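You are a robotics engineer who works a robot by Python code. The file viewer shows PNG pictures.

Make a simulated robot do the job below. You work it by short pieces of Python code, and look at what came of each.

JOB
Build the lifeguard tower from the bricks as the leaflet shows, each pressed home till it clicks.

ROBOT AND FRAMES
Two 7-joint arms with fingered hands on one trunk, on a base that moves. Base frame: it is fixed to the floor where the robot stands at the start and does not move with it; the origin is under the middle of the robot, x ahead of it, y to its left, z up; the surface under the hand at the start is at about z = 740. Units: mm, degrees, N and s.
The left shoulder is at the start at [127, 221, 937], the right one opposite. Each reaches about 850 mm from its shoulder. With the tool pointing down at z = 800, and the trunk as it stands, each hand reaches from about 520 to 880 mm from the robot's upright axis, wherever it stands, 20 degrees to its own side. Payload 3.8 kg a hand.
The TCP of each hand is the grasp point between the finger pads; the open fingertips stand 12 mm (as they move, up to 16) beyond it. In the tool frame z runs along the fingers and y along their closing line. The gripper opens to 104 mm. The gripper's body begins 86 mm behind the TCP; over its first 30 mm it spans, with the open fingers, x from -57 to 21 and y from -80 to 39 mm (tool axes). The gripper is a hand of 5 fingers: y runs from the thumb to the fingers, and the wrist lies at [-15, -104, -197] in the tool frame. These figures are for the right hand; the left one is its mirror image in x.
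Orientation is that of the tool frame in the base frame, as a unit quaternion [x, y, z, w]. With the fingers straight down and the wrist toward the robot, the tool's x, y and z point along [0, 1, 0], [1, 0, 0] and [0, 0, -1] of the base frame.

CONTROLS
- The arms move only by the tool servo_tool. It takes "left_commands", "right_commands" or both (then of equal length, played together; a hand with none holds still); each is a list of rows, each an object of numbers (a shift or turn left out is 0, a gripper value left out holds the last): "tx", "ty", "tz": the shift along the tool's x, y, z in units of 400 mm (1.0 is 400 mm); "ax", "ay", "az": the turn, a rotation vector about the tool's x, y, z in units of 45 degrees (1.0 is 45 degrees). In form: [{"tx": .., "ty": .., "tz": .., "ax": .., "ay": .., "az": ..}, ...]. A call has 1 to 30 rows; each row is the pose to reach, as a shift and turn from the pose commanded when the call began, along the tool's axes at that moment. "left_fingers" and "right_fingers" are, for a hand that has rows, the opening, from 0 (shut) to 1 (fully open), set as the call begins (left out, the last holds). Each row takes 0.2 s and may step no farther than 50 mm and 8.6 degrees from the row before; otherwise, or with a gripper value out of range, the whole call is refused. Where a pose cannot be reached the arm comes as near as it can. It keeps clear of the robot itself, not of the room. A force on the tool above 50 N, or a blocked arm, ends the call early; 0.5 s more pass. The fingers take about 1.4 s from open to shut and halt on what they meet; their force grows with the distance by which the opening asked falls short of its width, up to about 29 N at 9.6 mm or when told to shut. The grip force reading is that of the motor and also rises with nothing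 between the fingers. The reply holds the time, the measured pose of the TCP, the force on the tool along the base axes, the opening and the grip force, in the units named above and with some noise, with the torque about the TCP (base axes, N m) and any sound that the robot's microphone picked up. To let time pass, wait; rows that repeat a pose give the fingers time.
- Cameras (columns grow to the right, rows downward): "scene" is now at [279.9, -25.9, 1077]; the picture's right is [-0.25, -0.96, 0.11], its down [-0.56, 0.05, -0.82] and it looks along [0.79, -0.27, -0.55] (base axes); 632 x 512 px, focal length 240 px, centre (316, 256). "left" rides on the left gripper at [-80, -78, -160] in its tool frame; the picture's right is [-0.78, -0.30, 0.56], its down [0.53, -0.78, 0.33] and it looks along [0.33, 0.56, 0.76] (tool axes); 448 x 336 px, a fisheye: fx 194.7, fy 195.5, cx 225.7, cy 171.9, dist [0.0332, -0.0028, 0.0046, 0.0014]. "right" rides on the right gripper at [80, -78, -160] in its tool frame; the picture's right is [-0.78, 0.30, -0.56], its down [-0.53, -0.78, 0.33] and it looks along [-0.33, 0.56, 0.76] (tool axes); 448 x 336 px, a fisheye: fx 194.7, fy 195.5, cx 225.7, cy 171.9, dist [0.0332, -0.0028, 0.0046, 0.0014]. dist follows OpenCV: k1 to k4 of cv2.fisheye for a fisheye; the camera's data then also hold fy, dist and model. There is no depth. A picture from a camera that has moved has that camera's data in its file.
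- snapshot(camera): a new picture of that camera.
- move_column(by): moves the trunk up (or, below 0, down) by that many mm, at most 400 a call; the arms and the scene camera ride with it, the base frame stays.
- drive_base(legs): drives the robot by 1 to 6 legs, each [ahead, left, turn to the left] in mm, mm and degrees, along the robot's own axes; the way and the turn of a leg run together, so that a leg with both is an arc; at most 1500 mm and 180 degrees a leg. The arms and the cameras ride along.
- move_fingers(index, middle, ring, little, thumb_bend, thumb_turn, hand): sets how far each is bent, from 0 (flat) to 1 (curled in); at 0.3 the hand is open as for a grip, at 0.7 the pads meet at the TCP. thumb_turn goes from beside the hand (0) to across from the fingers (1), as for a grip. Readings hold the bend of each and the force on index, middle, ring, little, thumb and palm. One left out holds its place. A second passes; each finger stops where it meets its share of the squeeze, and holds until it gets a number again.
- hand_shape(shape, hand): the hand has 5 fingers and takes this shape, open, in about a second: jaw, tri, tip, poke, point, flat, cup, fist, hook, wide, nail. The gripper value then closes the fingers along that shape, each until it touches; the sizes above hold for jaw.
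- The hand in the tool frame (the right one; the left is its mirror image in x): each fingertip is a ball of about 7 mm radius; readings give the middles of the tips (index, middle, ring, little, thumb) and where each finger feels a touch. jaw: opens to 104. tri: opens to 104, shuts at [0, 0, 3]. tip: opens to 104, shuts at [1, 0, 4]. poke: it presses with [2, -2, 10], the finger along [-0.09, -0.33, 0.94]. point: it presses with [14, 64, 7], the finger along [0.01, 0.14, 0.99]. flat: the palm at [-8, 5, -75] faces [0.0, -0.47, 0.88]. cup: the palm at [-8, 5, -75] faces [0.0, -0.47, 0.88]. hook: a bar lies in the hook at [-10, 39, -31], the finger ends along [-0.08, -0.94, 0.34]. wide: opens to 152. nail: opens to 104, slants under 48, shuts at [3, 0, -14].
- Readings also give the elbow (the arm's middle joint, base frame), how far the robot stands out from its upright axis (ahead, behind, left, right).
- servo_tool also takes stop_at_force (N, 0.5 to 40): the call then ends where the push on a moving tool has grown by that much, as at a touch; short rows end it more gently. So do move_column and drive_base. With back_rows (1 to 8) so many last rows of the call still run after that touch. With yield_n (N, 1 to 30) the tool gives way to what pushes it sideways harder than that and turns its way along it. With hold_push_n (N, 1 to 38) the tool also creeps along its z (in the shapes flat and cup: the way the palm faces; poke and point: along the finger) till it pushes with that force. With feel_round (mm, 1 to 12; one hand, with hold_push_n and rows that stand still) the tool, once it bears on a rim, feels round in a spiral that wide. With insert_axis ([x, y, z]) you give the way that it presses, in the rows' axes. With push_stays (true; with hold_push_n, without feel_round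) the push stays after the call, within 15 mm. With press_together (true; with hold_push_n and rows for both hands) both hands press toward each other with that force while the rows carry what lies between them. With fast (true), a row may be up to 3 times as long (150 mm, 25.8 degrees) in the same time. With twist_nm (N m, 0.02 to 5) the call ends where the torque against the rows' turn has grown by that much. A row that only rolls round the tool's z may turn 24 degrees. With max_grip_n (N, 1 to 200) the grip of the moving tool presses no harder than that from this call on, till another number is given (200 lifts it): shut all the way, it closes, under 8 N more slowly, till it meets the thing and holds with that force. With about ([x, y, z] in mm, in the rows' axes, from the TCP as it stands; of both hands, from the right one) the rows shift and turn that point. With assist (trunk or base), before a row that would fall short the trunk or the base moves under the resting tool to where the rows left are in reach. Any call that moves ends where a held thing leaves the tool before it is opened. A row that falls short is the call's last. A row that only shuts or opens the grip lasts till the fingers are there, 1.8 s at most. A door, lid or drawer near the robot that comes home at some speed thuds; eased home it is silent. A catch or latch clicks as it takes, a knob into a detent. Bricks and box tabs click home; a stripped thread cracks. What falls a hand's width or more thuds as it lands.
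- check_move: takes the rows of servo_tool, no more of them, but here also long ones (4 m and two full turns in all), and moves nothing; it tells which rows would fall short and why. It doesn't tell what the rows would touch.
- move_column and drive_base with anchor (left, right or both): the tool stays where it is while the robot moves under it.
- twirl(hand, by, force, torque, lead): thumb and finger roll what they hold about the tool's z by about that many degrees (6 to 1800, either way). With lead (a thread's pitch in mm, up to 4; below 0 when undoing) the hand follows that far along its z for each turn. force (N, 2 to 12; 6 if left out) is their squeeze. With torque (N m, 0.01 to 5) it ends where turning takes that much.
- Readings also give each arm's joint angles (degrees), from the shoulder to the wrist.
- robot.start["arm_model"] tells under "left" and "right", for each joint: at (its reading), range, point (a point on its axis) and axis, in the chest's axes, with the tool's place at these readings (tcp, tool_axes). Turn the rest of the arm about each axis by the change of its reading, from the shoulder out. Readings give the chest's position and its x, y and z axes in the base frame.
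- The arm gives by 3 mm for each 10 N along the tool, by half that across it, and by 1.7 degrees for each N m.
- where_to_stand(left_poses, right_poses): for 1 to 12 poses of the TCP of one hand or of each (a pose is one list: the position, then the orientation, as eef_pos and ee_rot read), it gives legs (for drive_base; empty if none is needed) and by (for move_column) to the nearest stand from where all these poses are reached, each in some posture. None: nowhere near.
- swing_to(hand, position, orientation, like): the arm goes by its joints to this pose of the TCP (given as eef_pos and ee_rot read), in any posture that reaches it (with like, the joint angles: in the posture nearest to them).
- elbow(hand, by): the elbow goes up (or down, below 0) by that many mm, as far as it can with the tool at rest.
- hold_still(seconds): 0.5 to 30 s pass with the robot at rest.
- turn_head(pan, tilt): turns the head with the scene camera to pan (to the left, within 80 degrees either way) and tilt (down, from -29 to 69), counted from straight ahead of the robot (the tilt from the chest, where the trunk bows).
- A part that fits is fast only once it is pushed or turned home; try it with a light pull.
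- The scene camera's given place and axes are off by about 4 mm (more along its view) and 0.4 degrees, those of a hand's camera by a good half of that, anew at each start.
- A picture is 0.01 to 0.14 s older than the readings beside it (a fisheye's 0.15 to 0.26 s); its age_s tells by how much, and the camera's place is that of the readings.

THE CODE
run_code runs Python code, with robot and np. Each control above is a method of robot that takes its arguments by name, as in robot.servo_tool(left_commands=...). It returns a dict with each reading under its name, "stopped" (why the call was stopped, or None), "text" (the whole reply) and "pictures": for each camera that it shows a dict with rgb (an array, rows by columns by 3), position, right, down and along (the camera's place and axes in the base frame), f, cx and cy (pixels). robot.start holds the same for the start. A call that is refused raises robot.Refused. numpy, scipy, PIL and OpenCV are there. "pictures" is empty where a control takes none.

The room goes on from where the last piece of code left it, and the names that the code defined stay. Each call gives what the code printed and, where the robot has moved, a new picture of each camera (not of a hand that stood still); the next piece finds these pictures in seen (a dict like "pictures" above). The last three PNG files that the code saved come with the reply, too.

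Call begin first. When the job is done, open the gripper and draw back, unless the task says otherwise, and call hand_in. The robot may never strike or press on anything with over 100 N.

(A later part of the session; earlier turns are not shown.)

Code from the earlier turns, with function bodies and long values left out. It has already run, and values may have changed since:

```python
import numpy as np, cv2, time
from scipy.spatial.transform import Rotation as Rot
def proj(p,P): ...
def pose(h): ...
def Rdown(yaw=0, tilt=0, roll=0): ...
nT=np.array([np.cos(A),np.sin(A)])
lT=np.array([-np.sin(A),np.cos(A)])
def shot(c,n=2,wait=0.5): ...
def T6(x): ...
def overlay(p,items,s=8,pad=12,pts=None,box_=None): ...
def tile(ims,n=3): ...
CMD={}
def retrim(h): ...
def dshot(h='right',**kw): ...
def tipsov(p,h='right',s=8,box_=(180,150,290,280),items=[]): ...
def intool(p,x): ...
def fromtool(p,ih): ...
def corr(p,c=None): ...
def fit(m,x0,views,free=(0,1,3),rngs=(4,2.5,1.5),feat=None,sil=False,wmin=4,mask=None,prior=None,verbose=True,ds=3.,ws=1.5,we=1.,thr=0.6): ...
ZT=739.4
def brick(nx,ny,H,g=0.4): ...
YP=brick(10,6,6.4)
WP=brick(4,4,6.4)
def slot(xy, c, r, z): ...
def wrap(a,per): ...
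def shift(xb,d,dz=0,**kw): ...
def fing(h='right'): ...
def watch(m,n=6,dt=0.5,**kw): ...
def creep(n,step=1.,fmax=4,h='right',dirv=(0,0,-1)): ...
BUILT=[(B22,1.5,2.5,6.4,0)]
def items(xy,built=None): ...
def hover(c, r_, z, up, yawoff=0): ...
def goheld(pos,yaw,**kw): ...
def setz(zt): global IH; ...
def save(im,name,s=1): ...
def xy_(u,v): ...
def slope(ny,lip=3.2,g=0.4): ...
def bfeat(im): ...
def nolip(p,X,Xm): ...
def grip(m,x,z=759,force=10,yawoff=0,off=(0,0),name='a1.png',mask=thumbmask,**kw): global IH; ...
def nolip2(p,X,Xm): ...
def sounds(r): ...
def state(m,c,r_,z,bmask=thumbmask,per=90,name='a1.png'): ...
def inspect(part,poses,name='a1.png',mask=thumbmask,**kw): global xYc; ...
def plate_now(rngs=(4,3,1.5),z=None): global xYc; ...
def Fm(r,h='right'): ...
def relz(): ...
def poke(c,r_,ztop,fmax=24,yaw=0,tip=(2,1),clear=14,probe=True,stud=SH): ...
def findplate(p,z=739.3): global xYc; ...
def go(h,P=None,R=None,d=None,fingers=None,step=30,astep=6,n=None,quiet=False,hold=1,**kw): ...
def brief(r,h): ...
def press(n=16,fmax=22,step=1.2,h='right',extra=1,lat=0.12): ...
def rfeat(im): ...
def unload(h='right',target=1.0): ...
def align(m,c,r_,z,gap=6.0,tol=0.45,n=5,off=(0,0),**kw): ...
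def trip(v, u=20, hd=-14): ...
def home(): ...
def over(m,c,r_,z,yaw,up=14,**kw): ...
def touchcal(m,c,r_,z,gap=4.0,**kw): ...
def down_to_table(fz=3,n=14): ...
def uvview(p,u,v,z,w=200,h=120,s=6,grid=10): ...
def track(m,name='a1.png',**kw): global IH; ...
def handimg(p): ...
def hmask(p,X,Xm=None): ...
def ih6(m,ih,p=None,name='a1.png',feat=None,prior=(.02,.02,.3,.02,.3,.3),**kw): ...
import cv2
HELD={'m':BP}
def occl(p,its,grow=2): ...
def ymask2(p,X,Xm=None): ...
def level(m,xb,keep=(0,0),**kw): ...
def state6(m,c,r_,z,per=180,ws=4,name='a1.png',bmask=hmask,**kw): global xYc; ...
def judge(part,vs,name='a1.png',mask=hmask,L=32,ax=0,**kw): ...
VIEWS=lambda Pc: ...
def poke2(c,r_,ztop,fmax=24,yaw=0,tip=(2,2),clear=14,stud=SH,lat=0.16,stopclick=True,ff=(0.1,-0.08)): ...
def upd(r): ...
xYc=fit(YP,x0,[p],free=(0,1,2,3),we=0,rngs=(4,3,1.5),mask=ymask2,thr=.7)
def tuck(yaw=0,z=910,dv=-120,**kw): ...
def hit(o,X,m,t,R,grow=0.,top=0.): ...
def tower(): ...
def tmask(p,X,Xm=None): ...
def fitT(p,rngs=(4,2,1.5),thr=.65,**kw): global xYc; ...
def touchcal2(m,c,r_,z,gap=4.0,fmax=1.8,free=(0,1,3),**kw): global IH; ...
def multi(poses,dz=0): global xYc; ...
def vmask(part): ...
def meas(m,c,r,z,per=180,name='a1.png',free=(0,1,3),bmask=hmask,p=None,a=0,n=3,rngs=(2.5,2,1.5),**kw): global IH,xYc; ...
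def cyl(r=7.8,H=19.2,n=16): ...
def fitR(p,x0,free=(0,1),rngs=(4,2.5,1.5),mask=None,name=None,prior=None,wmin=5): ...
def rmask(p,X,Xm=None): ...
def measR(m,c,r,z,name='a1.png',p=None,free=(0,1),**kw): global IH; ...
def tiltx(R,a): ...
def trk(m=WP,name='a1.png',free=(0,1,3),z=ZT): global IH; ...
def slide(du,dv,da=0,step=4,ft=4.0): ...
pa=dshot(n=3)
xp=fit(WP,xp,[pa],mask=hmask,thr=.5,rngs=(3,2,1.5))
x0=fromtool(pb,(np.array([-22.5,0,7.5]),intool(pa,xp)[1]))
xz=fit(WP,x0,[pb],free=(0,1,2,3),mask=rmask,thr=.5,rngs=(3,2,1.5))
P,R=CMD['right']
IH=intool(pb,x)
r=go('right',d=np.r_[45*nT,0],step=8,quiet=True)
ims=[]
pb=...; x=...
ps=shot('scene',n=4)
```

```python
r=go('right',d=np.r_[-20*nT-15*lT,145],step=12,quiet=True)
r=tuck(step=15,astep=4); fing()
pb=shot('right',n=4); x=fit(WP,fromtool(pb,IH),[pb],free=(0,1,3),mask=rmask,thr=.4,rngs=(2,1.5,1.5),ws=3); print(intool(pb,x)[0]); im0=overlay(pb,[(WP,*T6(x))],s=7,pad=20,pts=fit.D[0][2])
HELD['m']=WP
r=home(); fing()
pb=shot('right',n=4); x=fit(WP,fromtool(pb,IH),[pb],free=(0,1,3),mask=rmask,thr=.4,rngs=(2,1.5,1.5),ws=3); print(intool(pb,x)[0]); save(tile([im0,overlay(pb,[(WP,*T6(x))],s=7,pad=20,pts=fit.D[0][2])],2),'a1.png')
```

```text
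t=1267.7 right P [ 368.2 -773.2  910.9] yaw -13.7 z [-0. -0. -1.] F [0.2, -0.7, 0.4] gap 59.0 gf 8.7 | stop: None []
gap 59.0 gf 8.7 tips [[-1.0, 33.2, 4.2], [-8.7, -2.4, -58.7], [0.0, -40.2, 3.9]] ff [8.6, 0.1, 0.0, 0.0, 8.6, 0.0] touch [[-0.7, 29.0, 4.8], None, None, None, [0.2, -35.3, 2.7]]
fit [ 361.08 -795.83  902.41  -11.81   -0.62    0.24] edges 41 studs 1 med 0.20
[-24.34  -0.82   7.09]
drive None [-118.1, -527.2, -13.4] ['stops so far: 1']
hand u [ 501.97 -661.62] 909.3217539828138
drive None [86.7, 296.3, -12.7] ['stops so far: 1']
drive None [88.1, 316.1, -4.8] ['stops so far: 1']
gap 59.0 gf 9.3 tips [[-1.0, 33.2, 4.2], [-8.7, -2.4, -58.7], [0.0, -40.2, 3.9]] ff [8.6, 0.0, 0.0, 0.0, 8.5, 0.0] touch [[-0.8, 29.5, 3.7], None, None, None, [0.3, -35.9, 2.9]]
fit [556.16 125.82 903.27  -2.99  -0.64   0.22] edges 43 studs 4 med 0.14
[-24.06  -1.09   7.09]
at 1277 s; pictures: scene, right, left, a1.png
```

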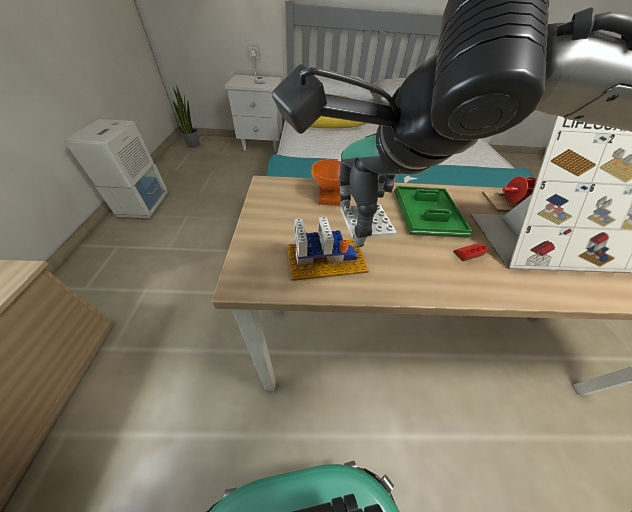

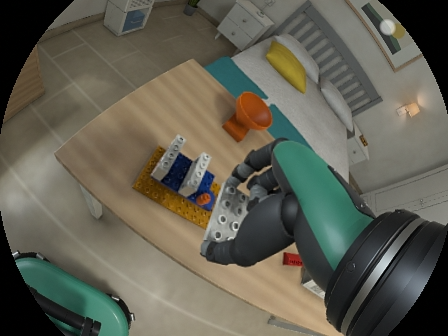

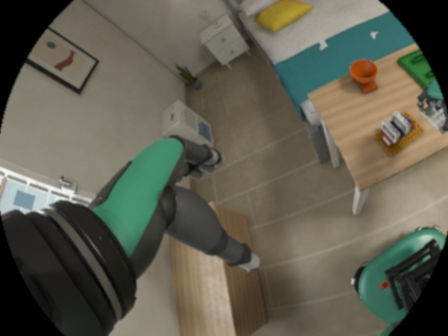

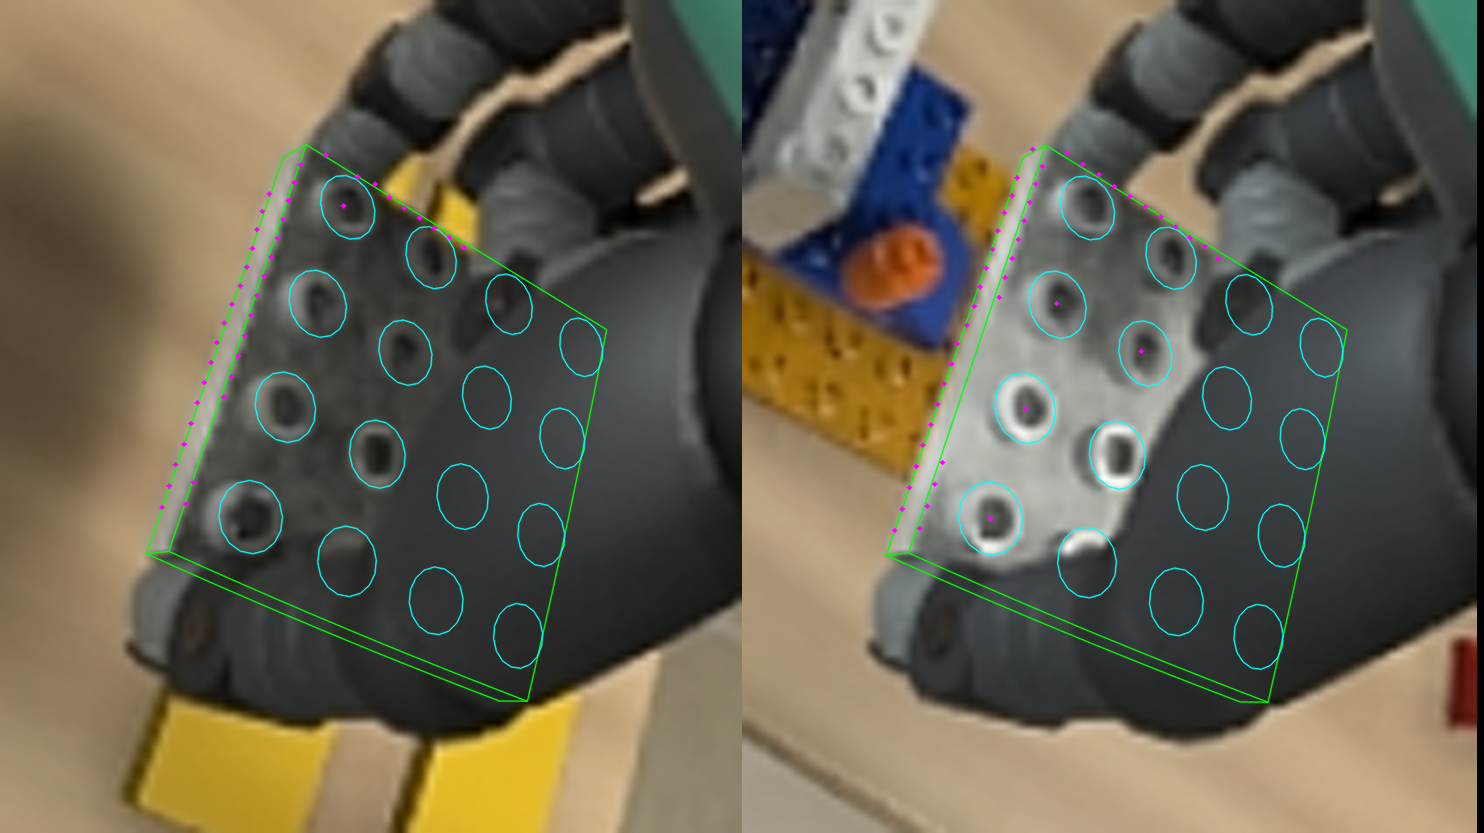

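```python
IH=intool(pb,x); tg=slot(xYc,2.5,2.5,89.6)+[0,0,0,90]; print(tg)
r=goheld([tg[0],tg[1],ZT+89.6+65],tg[3],step=15,astep=4); r=goheld([tg[0],tg[1],ZT+89.6+25],tg[3],step=10); print(retrim('right'))
p=shot('right',n=4); print(fitT(p,rngs=(5,3,2)))
KP=dict(per=90,a=90,bmask=rmask,rngs=(1.6,1.4,1.2))
p,xb,d=meas(WP,2.5,2.5,89.6,p=p,**KP)
x6=fit(WP,xb,[p],free=range(6),mask=rmask,thr=.4,rngs=(1.5,1.5),ws=3,prior=(.02,.02,.05,.02,.05,.05)); print(intool(p,x6)[0])
ps=shot('scene',n=5); save(tile([overlay(ps,[(WP,*T6(xb))]+items(xYc)[-3:-1],s=12,pad=14),cv2.resize(ps['rgb'][190:290,270:380],None,fx=9,fy=9,interpolation=cv2.INTER_CUBIC)],2),'a2.png')
```

```text
[637.14 183.03 829.94  -4.43]
t=1279.2 right P [640.1 206.3 900. ] yaw -6.3 z [ 0.    0.01 -1.  ] F [-0.3, 0.9, -1.1] gap 59.0 gf 8.6 | stop: None []
t=1280.3 right P [641.3 209.2 860.2] yaw -6.3 z [ 0.    0.01 -1.  ] F [-0.7, 0.5, 0.3] gap 59.0 gf 8.7 | stop: None []
[-0.07  0.5  -0.61]
9
  tower [635.56 151.99 740.35 -94.04] 9 gap 23.9 studs 6 [ 0.37 -0.36  0.42] | edges 47 [0.33 0.1  0.94] | both 50 [0.37 0.   0.77] tilt [ 0.11 -0.12] ih [-24.2   -1.16   7.09]
fit [638.57 183.72 851.33  -3.96   3.23  -1.46] edges 45 studs 7 med 0.12
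[-24.29  -0.03   9.57]
at 1281 s; pictures: scene, right, a1.png, a2.png
```

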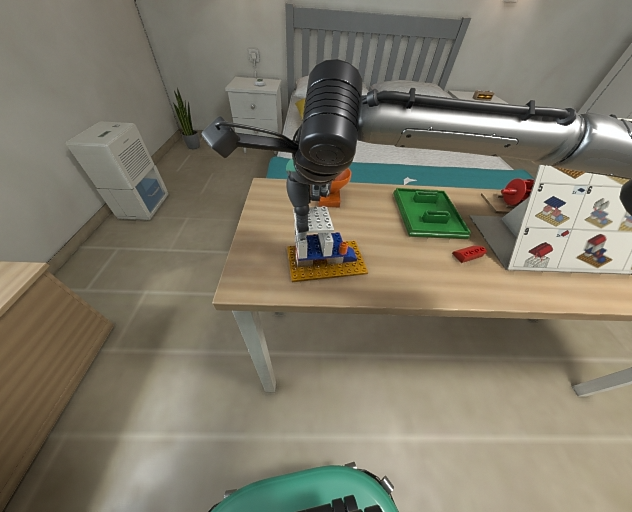

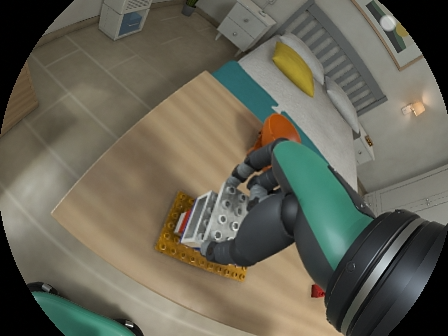

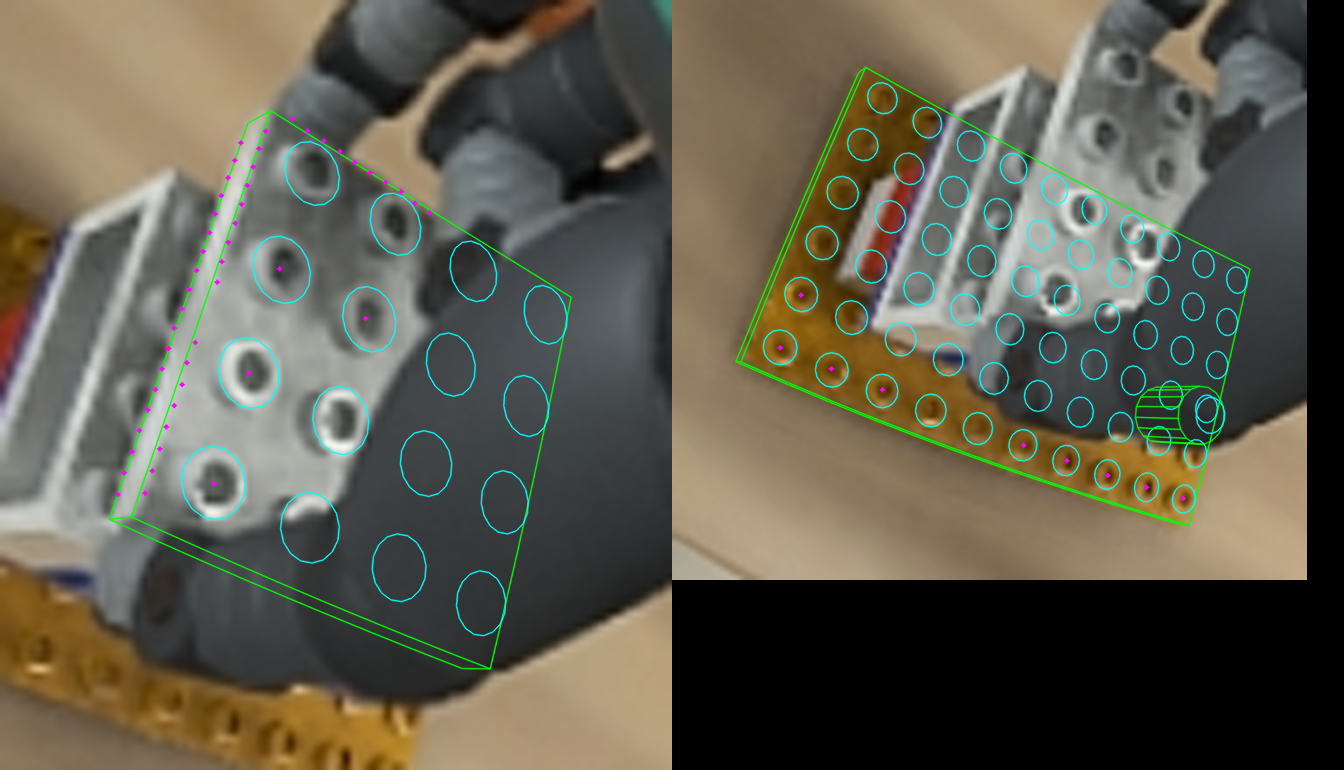

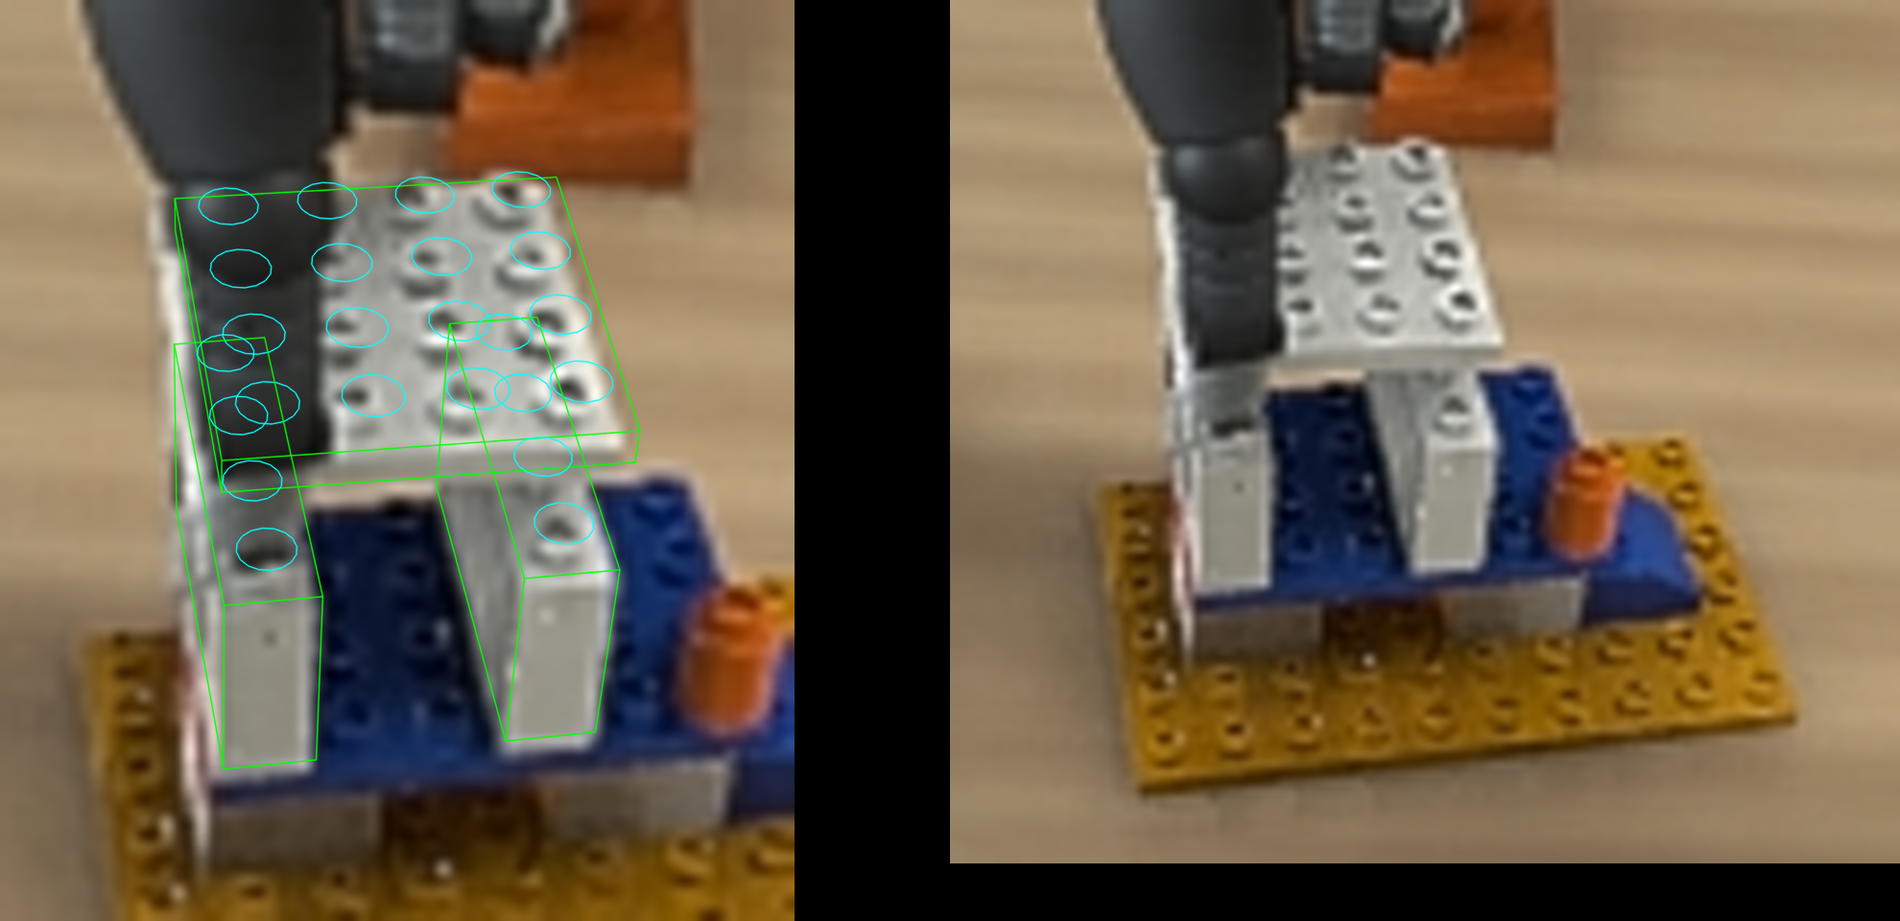

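```python
def shand(p):
    raw=p.get('raw',p)
    if 'shm' not in raw:
        im=cv2.GaussianBlur(raw['rgb'],(0,0),0.6).astype(int); g=((np.abs(im[...,0]-im[...,1])<10)&(np.abs(im[...,1]-im[...,2])<12)&(im.max(2)<95)).astype(np.uint8)
        g=cv2.morphologyEx(g,cv2.MORPH_OPEN,np.ones((4,4),np.uint8)); Pt,Rt=raw['right_P'],raw['right_R']; pc=corr(raw) if not p.get('corrected') else p
        c=proj(pc,Pt+Rt@raw['right_tips'][4])[0]; cv2.circle(g,(int(round(c[0])),int(round(c[1]))),5,1,-1)
        raw['shm']=cv2.dilate(g,np.ones((3,3),np.uint8))
    return raw['shm']
def smask0(p,X,Xm=None):
    uv=np.round(proj(p,X)).astype(int); return shand(p)[np.clip(uv[:,1],0,511),np.clip(uv[:,0],0,631)]==0
def regscene(ps,xh=None):
    def mk(p,X,Xm=None):
        o=np.array(p['position']); ok=smask0(p,X)
        for m,t,R in items(xYc)[1:]: ok&=~hit(o,X,m,t,R)
        if xh is not None: ok&=~hit(o,X,HELD['m'],*T6(xh),grow=3,top=4)
        return ok
    q=dict(ps)
    for rg in (5,3,2,1.5):
        xx=fit(tower(),xYc,[q],free=(0,1,2),we=0,rngs=(rg,),mask=mk,thr=.55,verbose=False); q=dict(q); q.pop('shm',None); q['position']=q['position']-(xx[:3]-xYc[:3])
    regscene.n=len(fit.D[0][2]); regscene.pts=fit.D[0][2]; print('  scene reg',regscene.n,q['position']-ps['position']); return q
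def both(p,X,Xm=None): return smask0(p,X) if p['cam']=='scene' else rmask(p,X)
q=regscene(ps,xb); im0=overlay(q,items(xYc)[:1]+items(xYc)[-3:-1],s=10,pad=10,pts=regscene.pts)
tg=slot(xYc,2.5,2.5,89.6)+[0,0,0,90]
for lab,k in (('studs',dict(we=0)),('edges',dict(ws=0)),('both',dict(ws=2))):
    x6=fit(WP,xb,[p,q],free=range(6),mask=both,thr=.45,rngs=(1.8,1.5,1.2),**k,verbose=False); print(lab,x6[:4]-tg,x6[4:],intool(p,x6)[0],[len(d[2]) for d in fit.D])
save(tile([im0,overlay(q,[(WP,*T6(x6))],s=13,pad=10,pts=fit.D[1][2]),overlay(p,[(WP,*T6(x6))],s=7,pad=10,pts=fit.D[0][2])],2),'a1.png')
```

```text
scene reg 27 [ 7.62 -3.43 -5.97]
studs [-1.25  2.27 24.84 -0.69] [3.76 0.23] [-22.03  -2.28   6.13] [5, 8]
edges [ 3.2  -0.6  19.12 -2.6 ] [6.09 3.71] [-24.46   2.43  11.84] [47, 79]
both [-1.14  2.09 24.9  -0.48] [ 4.84 -0.05] [-22.19  -2.16   6.06] [53, 84]
at 1281 s; pictures: a1.png
```

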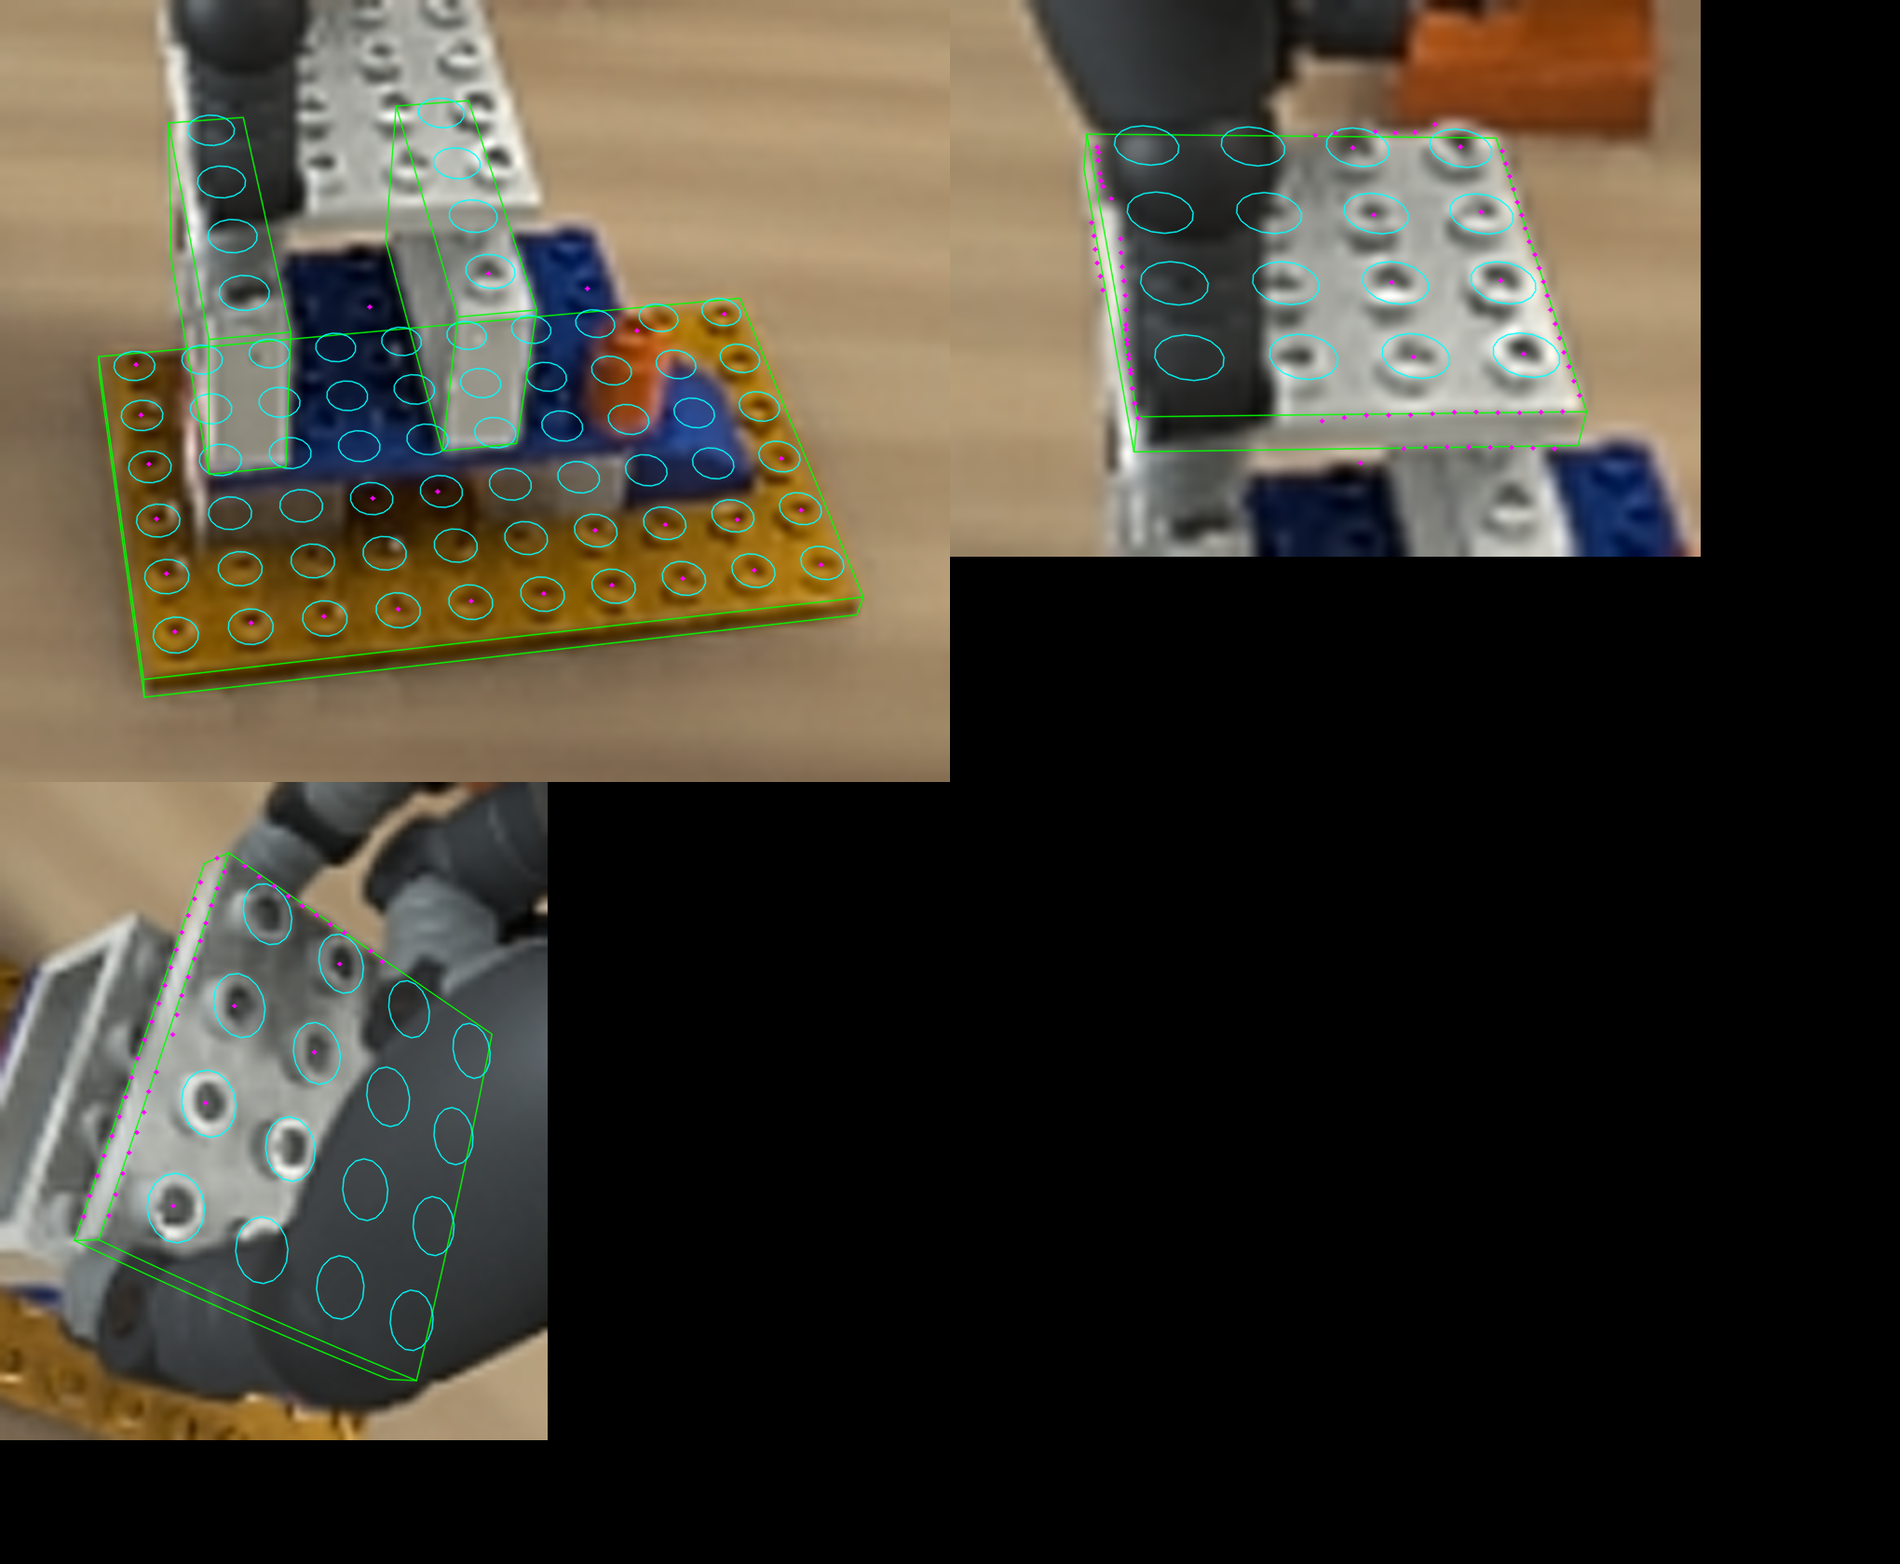

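```python
def meas2(m,c,r,z,per=90,a=0,name='a1.png',ws=2.5,rngs=(1.8,1.5,1.2),thr=.45,**kw):
    global IH
    p=shot('right',n=4); ps=shot('scene',n=4,wait=0); ns=fitT(p); x0=fromtool(p,IH); tg=slot(xYc,c,r,z)+[0,0,0,a]; q=regscene(ps,x0)
    for lab,k in (('studs',dict(we=0)),('both',dict(ws=ws))):
        x=fit(m,x0,[p,q],free=range(6),mask=both,thr=thr,rngs=rngs,verbose=False,prior=(.02,.02,.1,.02,.05,.05),**k,**kw)
        print('  ',lab,ns,'held-target',x[:3]-tg[:3],'yaw %.1f'%wrap(x[3]-tg[3],per),'tilt',x[4:],'ih',intool(p,x)[0],[len(d[2]) for d in fit.D])
    IH=intool(p,x); save(tile([overlay(q,[(m,*T6(x))],s=12,pad=14,pts=fit.D[1][2]),overlay(p,[(m,*T6(x))],s=7,pad=20,pts=fit.D[0][2])],2),name)
    return p,x,np.r_[tg[:3]-x[:3],wrap(tg[3]-x[3],per)]
x6[4]=4.3; IH=intool(p,x6)
level(WP,x6,keep=(0,0),n=3)
shift(x6,np.r_[tg[:2]-x6[:2],0,0.5],dz=-14,step=5,quiet=True)
p,xb,d=meas2(WP,2.5,2.5,89.6,a=90); fing()
```

```text
scene reg 24 [ 5.01 -3.02 -6.39]
   studs 13 held-target [ 0.56 -0.51 10.  ] yaw -0.6 tilt [1.4 0.9] ih [-20.56  -1.97   6.58] [6, 9]
   both 13 held-target [ 0.67 -0.66  9.9 ] yaw -0.5 tilt [1.65 0.63] ih [-20.69  -1.85   6.69] [52, 89]
gap 57.5 gf 9.3 tips [[-0.7, 33.8, 4.0], [-8.7, -2.4, -58.7], [0.3, -40.2, 3.0]] ff [8.2, 0.0, 0.0, 0.0, 8.4, 0.1] touch [[-0.4, 28.5, 3.8], None, None, None, [1.1, -34.3, 2.4]]
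at 1284 s; pictures: scene, right, a1.png
```

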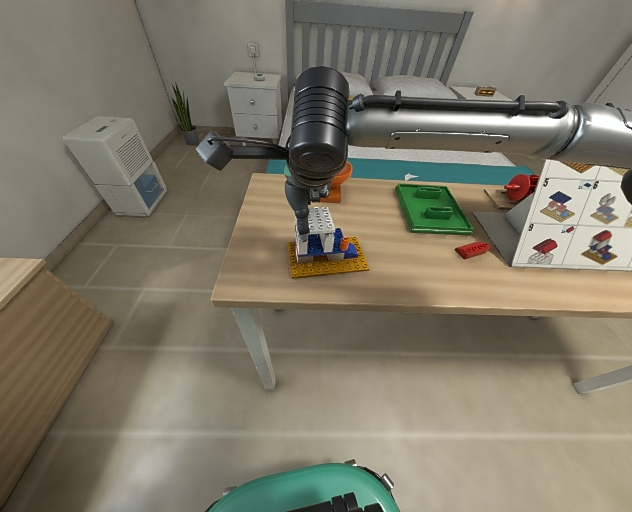

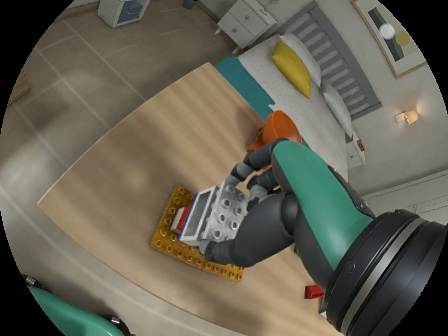

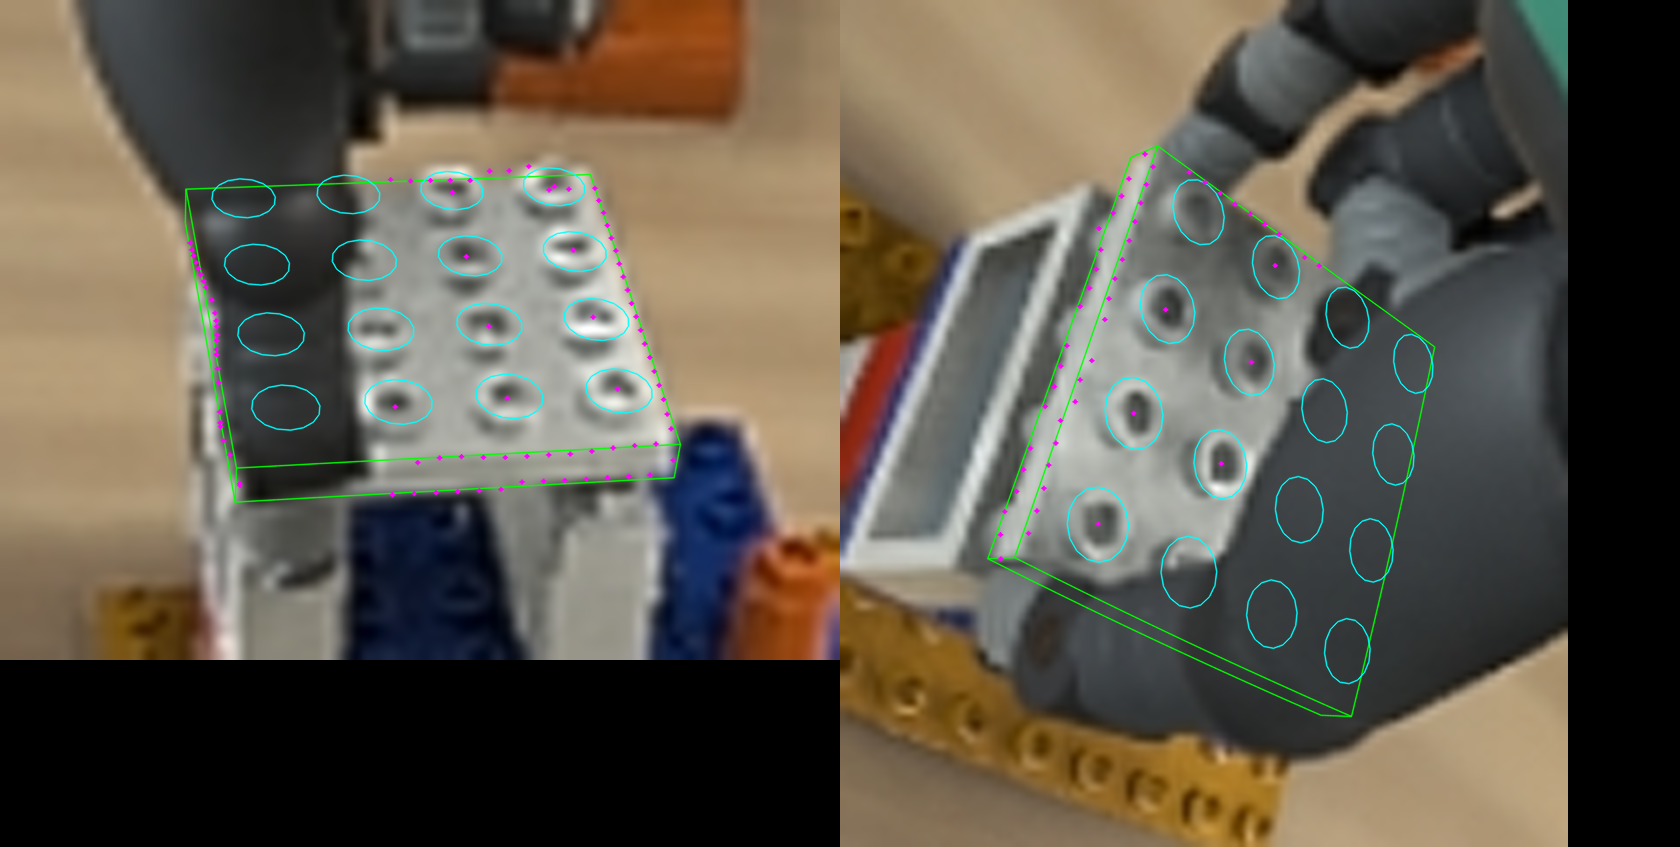

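```python
level(WP,xb,keep=(0.3,0.3),n=2)
measure=meas2
p,xb,d=align(WP,2.5,2.5,89.6,gap=6.5,tol=0.55,n=5,a=90)
go('right',d=[d[0]*.7,d[1]*.7,-1],n=2,quiet=True)
r=creep(9,step=0.7,fmax=2.2); fing()
p,xb,d=meas2(WP,2.5,2.5,89.6,a=90)
```

```text
scene reg 24 [ 4.8  -3.45 -6.32]
   studs 13 held-target [ 1.49 -1.07 10.37] yaw -0.2 tilt [0.12 0.44] ih [-20.92  -1.51   7.3 ] [6, 8]
   both 13 held-target [ 1.48 -1.14 10.53] yaw -0.4 tilt [0.4  0.07] ih [-21.    -1.51   7.14] [53, 71]
  scene reg 25 [ 5.77 -2.07 -5.49]
   studs 13 held-target [-0.21  1.97  6.41] yaw -0.3 tilt [-0.11  0.44] ih [-20.6   -1.85   6.4 ] [6, 8]
   both 13 held-target [-0.18  1.95  6.29] yaw -0.4 tilt [-0.08  0.21] ih [-20.61  -1.82   6.52] [47, 74]
  scene reg 24 [ 6.38 -2.28 -7.08]
   studs 11 held-target [ 0.55 -0.55  6.57] yaw 0.4 tilt [-0.12  0.55] ih [-20.82  -1.6    6.96] [6, 9]
   both 11 held-target [ 0.61 -0.65  6.65] yaw 0.4 tilt [0.13 0.13] ih [-20.92  -1.54   6.89] [48, 73]
  scene reg 24 [ 5.32 -3.18 -6.2 ]
   studs 14 held-target [-0.14  0.96  6.88] yaw 0.5 tilt [-0.01  0.98] ih [-20.75  -1.84   6.58] [6, 8]
   both 14 held-target [0.03 0.82 6.81] yaw 0.6 tilt [0.31 0.36] ih [-20.86  -1.66   6.66] [50, 79]
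  scene reg 24 [ 6.25 -3.15 -6.79]
   studs 13 held-target [ 0.86 -1.29  5.92] yaw 0.1 tilt [0.07 0.52] ih [-21.11  -1.47   7.29] [6, 8]
   both 13 held-target [ 0.89 -1.35  5.97] yaw 0.1 tilt [0.29 0.25] ih [-21.18  -1.43   7.24] [50, 72]
  z 838.6 meas 839.1 F [ 0.31 -0.28 -0.58] M [0.0, -0.02, 0.02] gap 57.9 []
  z 837.9 meas 838.2 F [-0.1  -0.12  0.01] M [-0.03, -0.01, 0.0] gap 57.9 []
  z 837.2 meas 838.4 F [0.43 0.23 2.02] M [-0.04, 0.0, 0.03] gap 57.8 []
  z 836.5 meas 838.5 F [ 0.17 -0.11  1.6 ] M [0.02, 0.02, -0.01] gap 57.8 []
  z 835.8 meas 838.2 F [-0.31  0.25  2.71] M [0.0, 0.01, 0.0] gap 57.9 []
gap 57.9 gf 9.6 tips [[-0.7, 33.8, 4.0], [-8.7, -2.4, -58.7], [1.1, -39.7, 2.8]] ff [8.1, 0.0, 0.1, 0.0, 8.4, 0.1] touch [[-0.2, 29.0, 4.1], None, None, None, [0.9, -33.7, 2.7]]
  scene reg 25 [ 5.84 -3.62 -5.5 ]
   studs 11 held-target [-0.96  0.12  3.98] yaw -0.5 tilt [0.14 0.86] ih [-20.61  -2.42   5.21] [6, 8]
   both 11 held-target [-0.83  0.    3.85] yaw -0.4 tilt [0.17 0.51] ih [-20.7   -2.28   5.35] [49, 69]
at 1298 s; pictures: scene, right, a1.png
```

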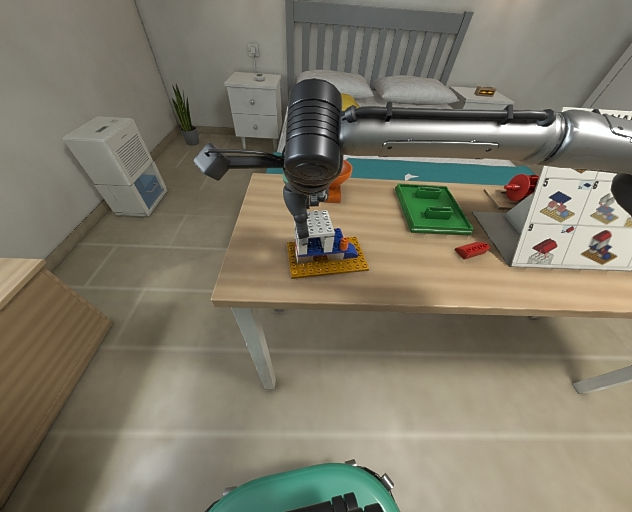

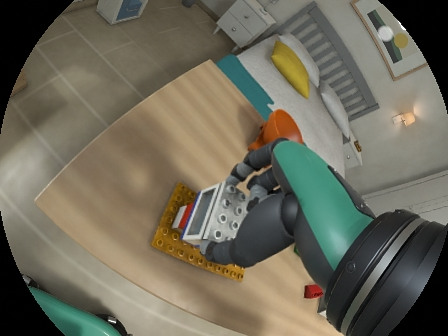

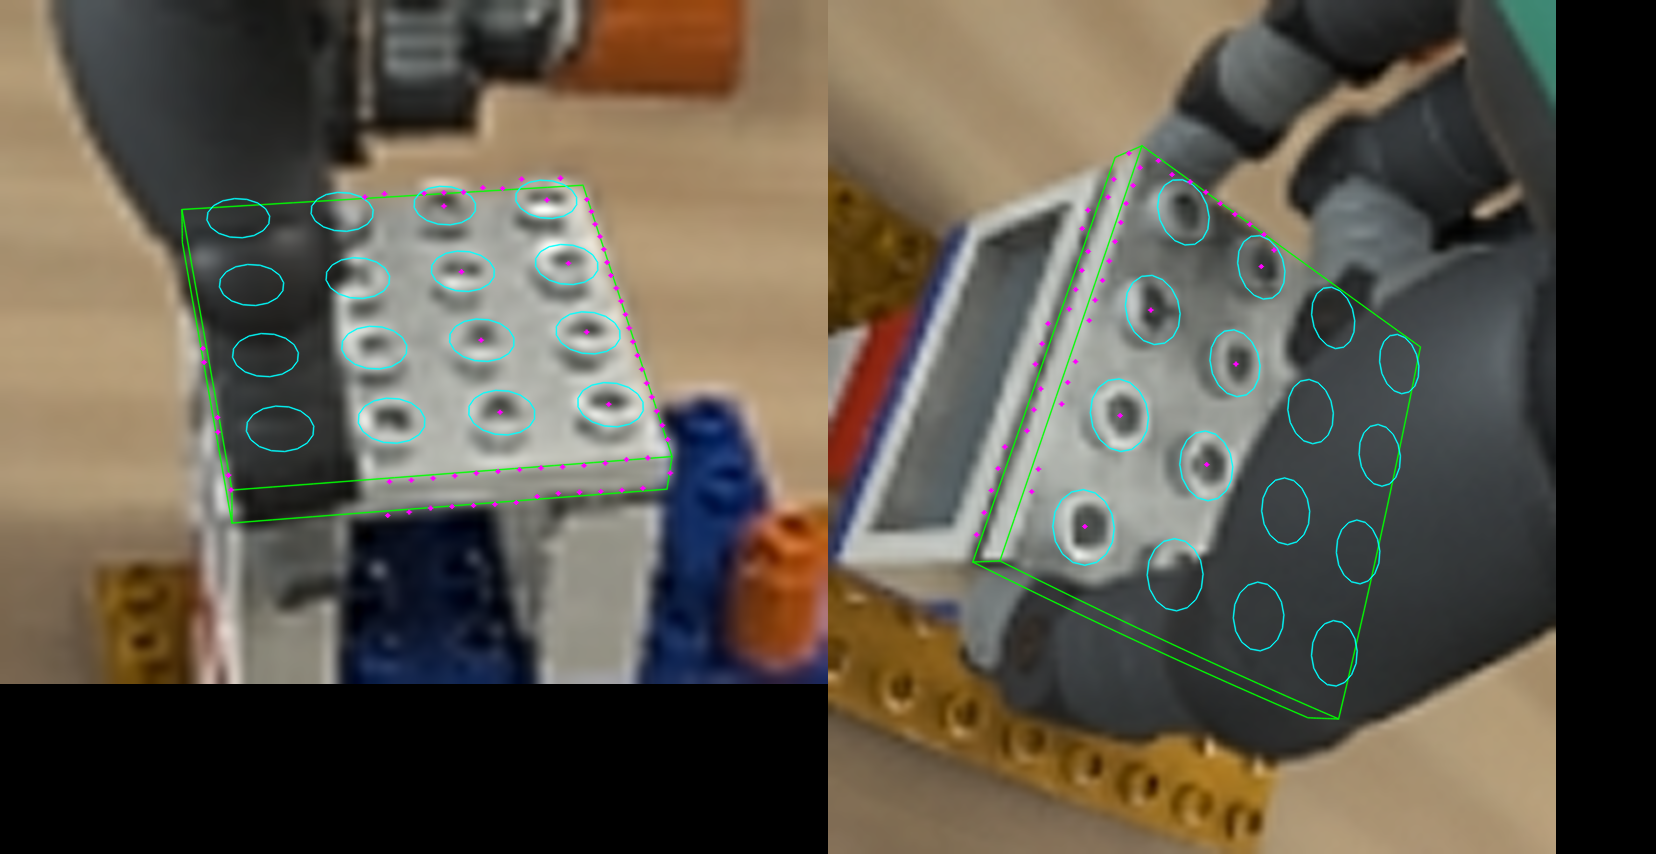

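```python
for dd in ([0.7,0,0],[0.5,0,-0.4],[0,0.5,0],[-0.3,-0.9,-0.4],[-0.3,0.4,-0.6],[0,0,-0.8]):
    r=go('right',d=dd,quiet=True,hold=2); print(dd,Fm(r),pose('right')[0])
p,xb,d=meas2(WP,2.5,2.5,89.6,a=90)
unload(target=1.0)
r=go('right',fingers=0.64,hold=4,quiet=True); r=go('right',fingers=0.82,hold=3,quiet=True); fing()
r=go('right',d=[0,0,30],step=8,quiet=True); HELD['m']=None
partP=(WP,2.5,2.5,89.6,0); Pc=slot(xYc,2.5,2.5,96)[:3]
BUILT.append(partP); _st=WP['studs']
def tower(skip=[]):
    st=[tuple(s) for s in YP['studs']]
    for b in BUILT:
        m,c,r_,z,a=b
        if b[1:] in LOOSE: continue
        Rz=Rot.from_euler('z',a,degrees=True).as_matrix()
        st+=[tuple(Rz@np.array(s)+[(c-4.5)*16,(r_-2.5)*16,z]) for s in m['studs']]
    T=dict(YP); T['studs']=st; return T
LOOSE=[partP[1:]]
vs=multi(VIEWS(Pc-[0,0,5])); x=judge(partP,vs,mask=vmask(partP),L=24)
```

```text
[0.7, 0, 0] [-0.69 -0.5   2.87] [641.7 205.4 836.2]
[0.5, 0, -0.4] [ 0.01 -0.43  3.99] [641.7 205.9 835.7]
[0, 0.5, 0] [ 0.51 -0.26  3.51] [639.8 206.8 837.1]
[-0.3, -0.9, -0.4] [0.23 0.51 5.61] [640.2 206.8 836.6]
[-0.3, 0.4, -0.6] [0.24 0.19 5.32] [640.3 206.9 836.7]
[0, 0, -0.8] [-0.11  0.14  5.86] [640.2 206.8 836.4]
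  scene reg 24 [ 6.89 -3.42 -7.05]
   studs 11 held-target [-0.16  0.14  3.48] yaw -0.2 tilt [ 0.98 -0.08] ih [-22.    -1.29   6.28] [4, 7]
   both 11 held-target [ 0.2  -0.26  2.35] yaw 0.1 tilt [-1.56 -0.3 ] ih [-22.27  -0.91   7.44] [45, 65]
unloaded [0.28 0.51 1.33] []
gap 83.8 gf 0.1 tips [[0.2, 49.9, 4.2], [-9.2, -3.6, -46.5], [-0.6, -50.9, 3.3]] ff [0.0, 0.1, 0.0, 0.0, 0.1, 0.1] touch None
  tower [633.78 153.16 738.95 -93.98] 13
  tower [634.29 152.05 740.43 -94.16] 17
  tower [632.74 150.65 737.97 -94.1 ] 17
   studs off [ 0.41 -0.53  3.09 -0.19] [ 0.35 -0.26] 45 end gaps [3.0, 3.2]
   edges off [ 0.32 -0.21  1.41 -0.5 ] [ 3.98 -0.61] 241 end gaps [1.2, 1.7]
   all off [ 0.39 -0.53  3.08 -0.18] [ 0.12 -0.3 ] 272 end gaps [3.0, 3.2]
at 1315 s; pictures: scene, right, a1.png
```

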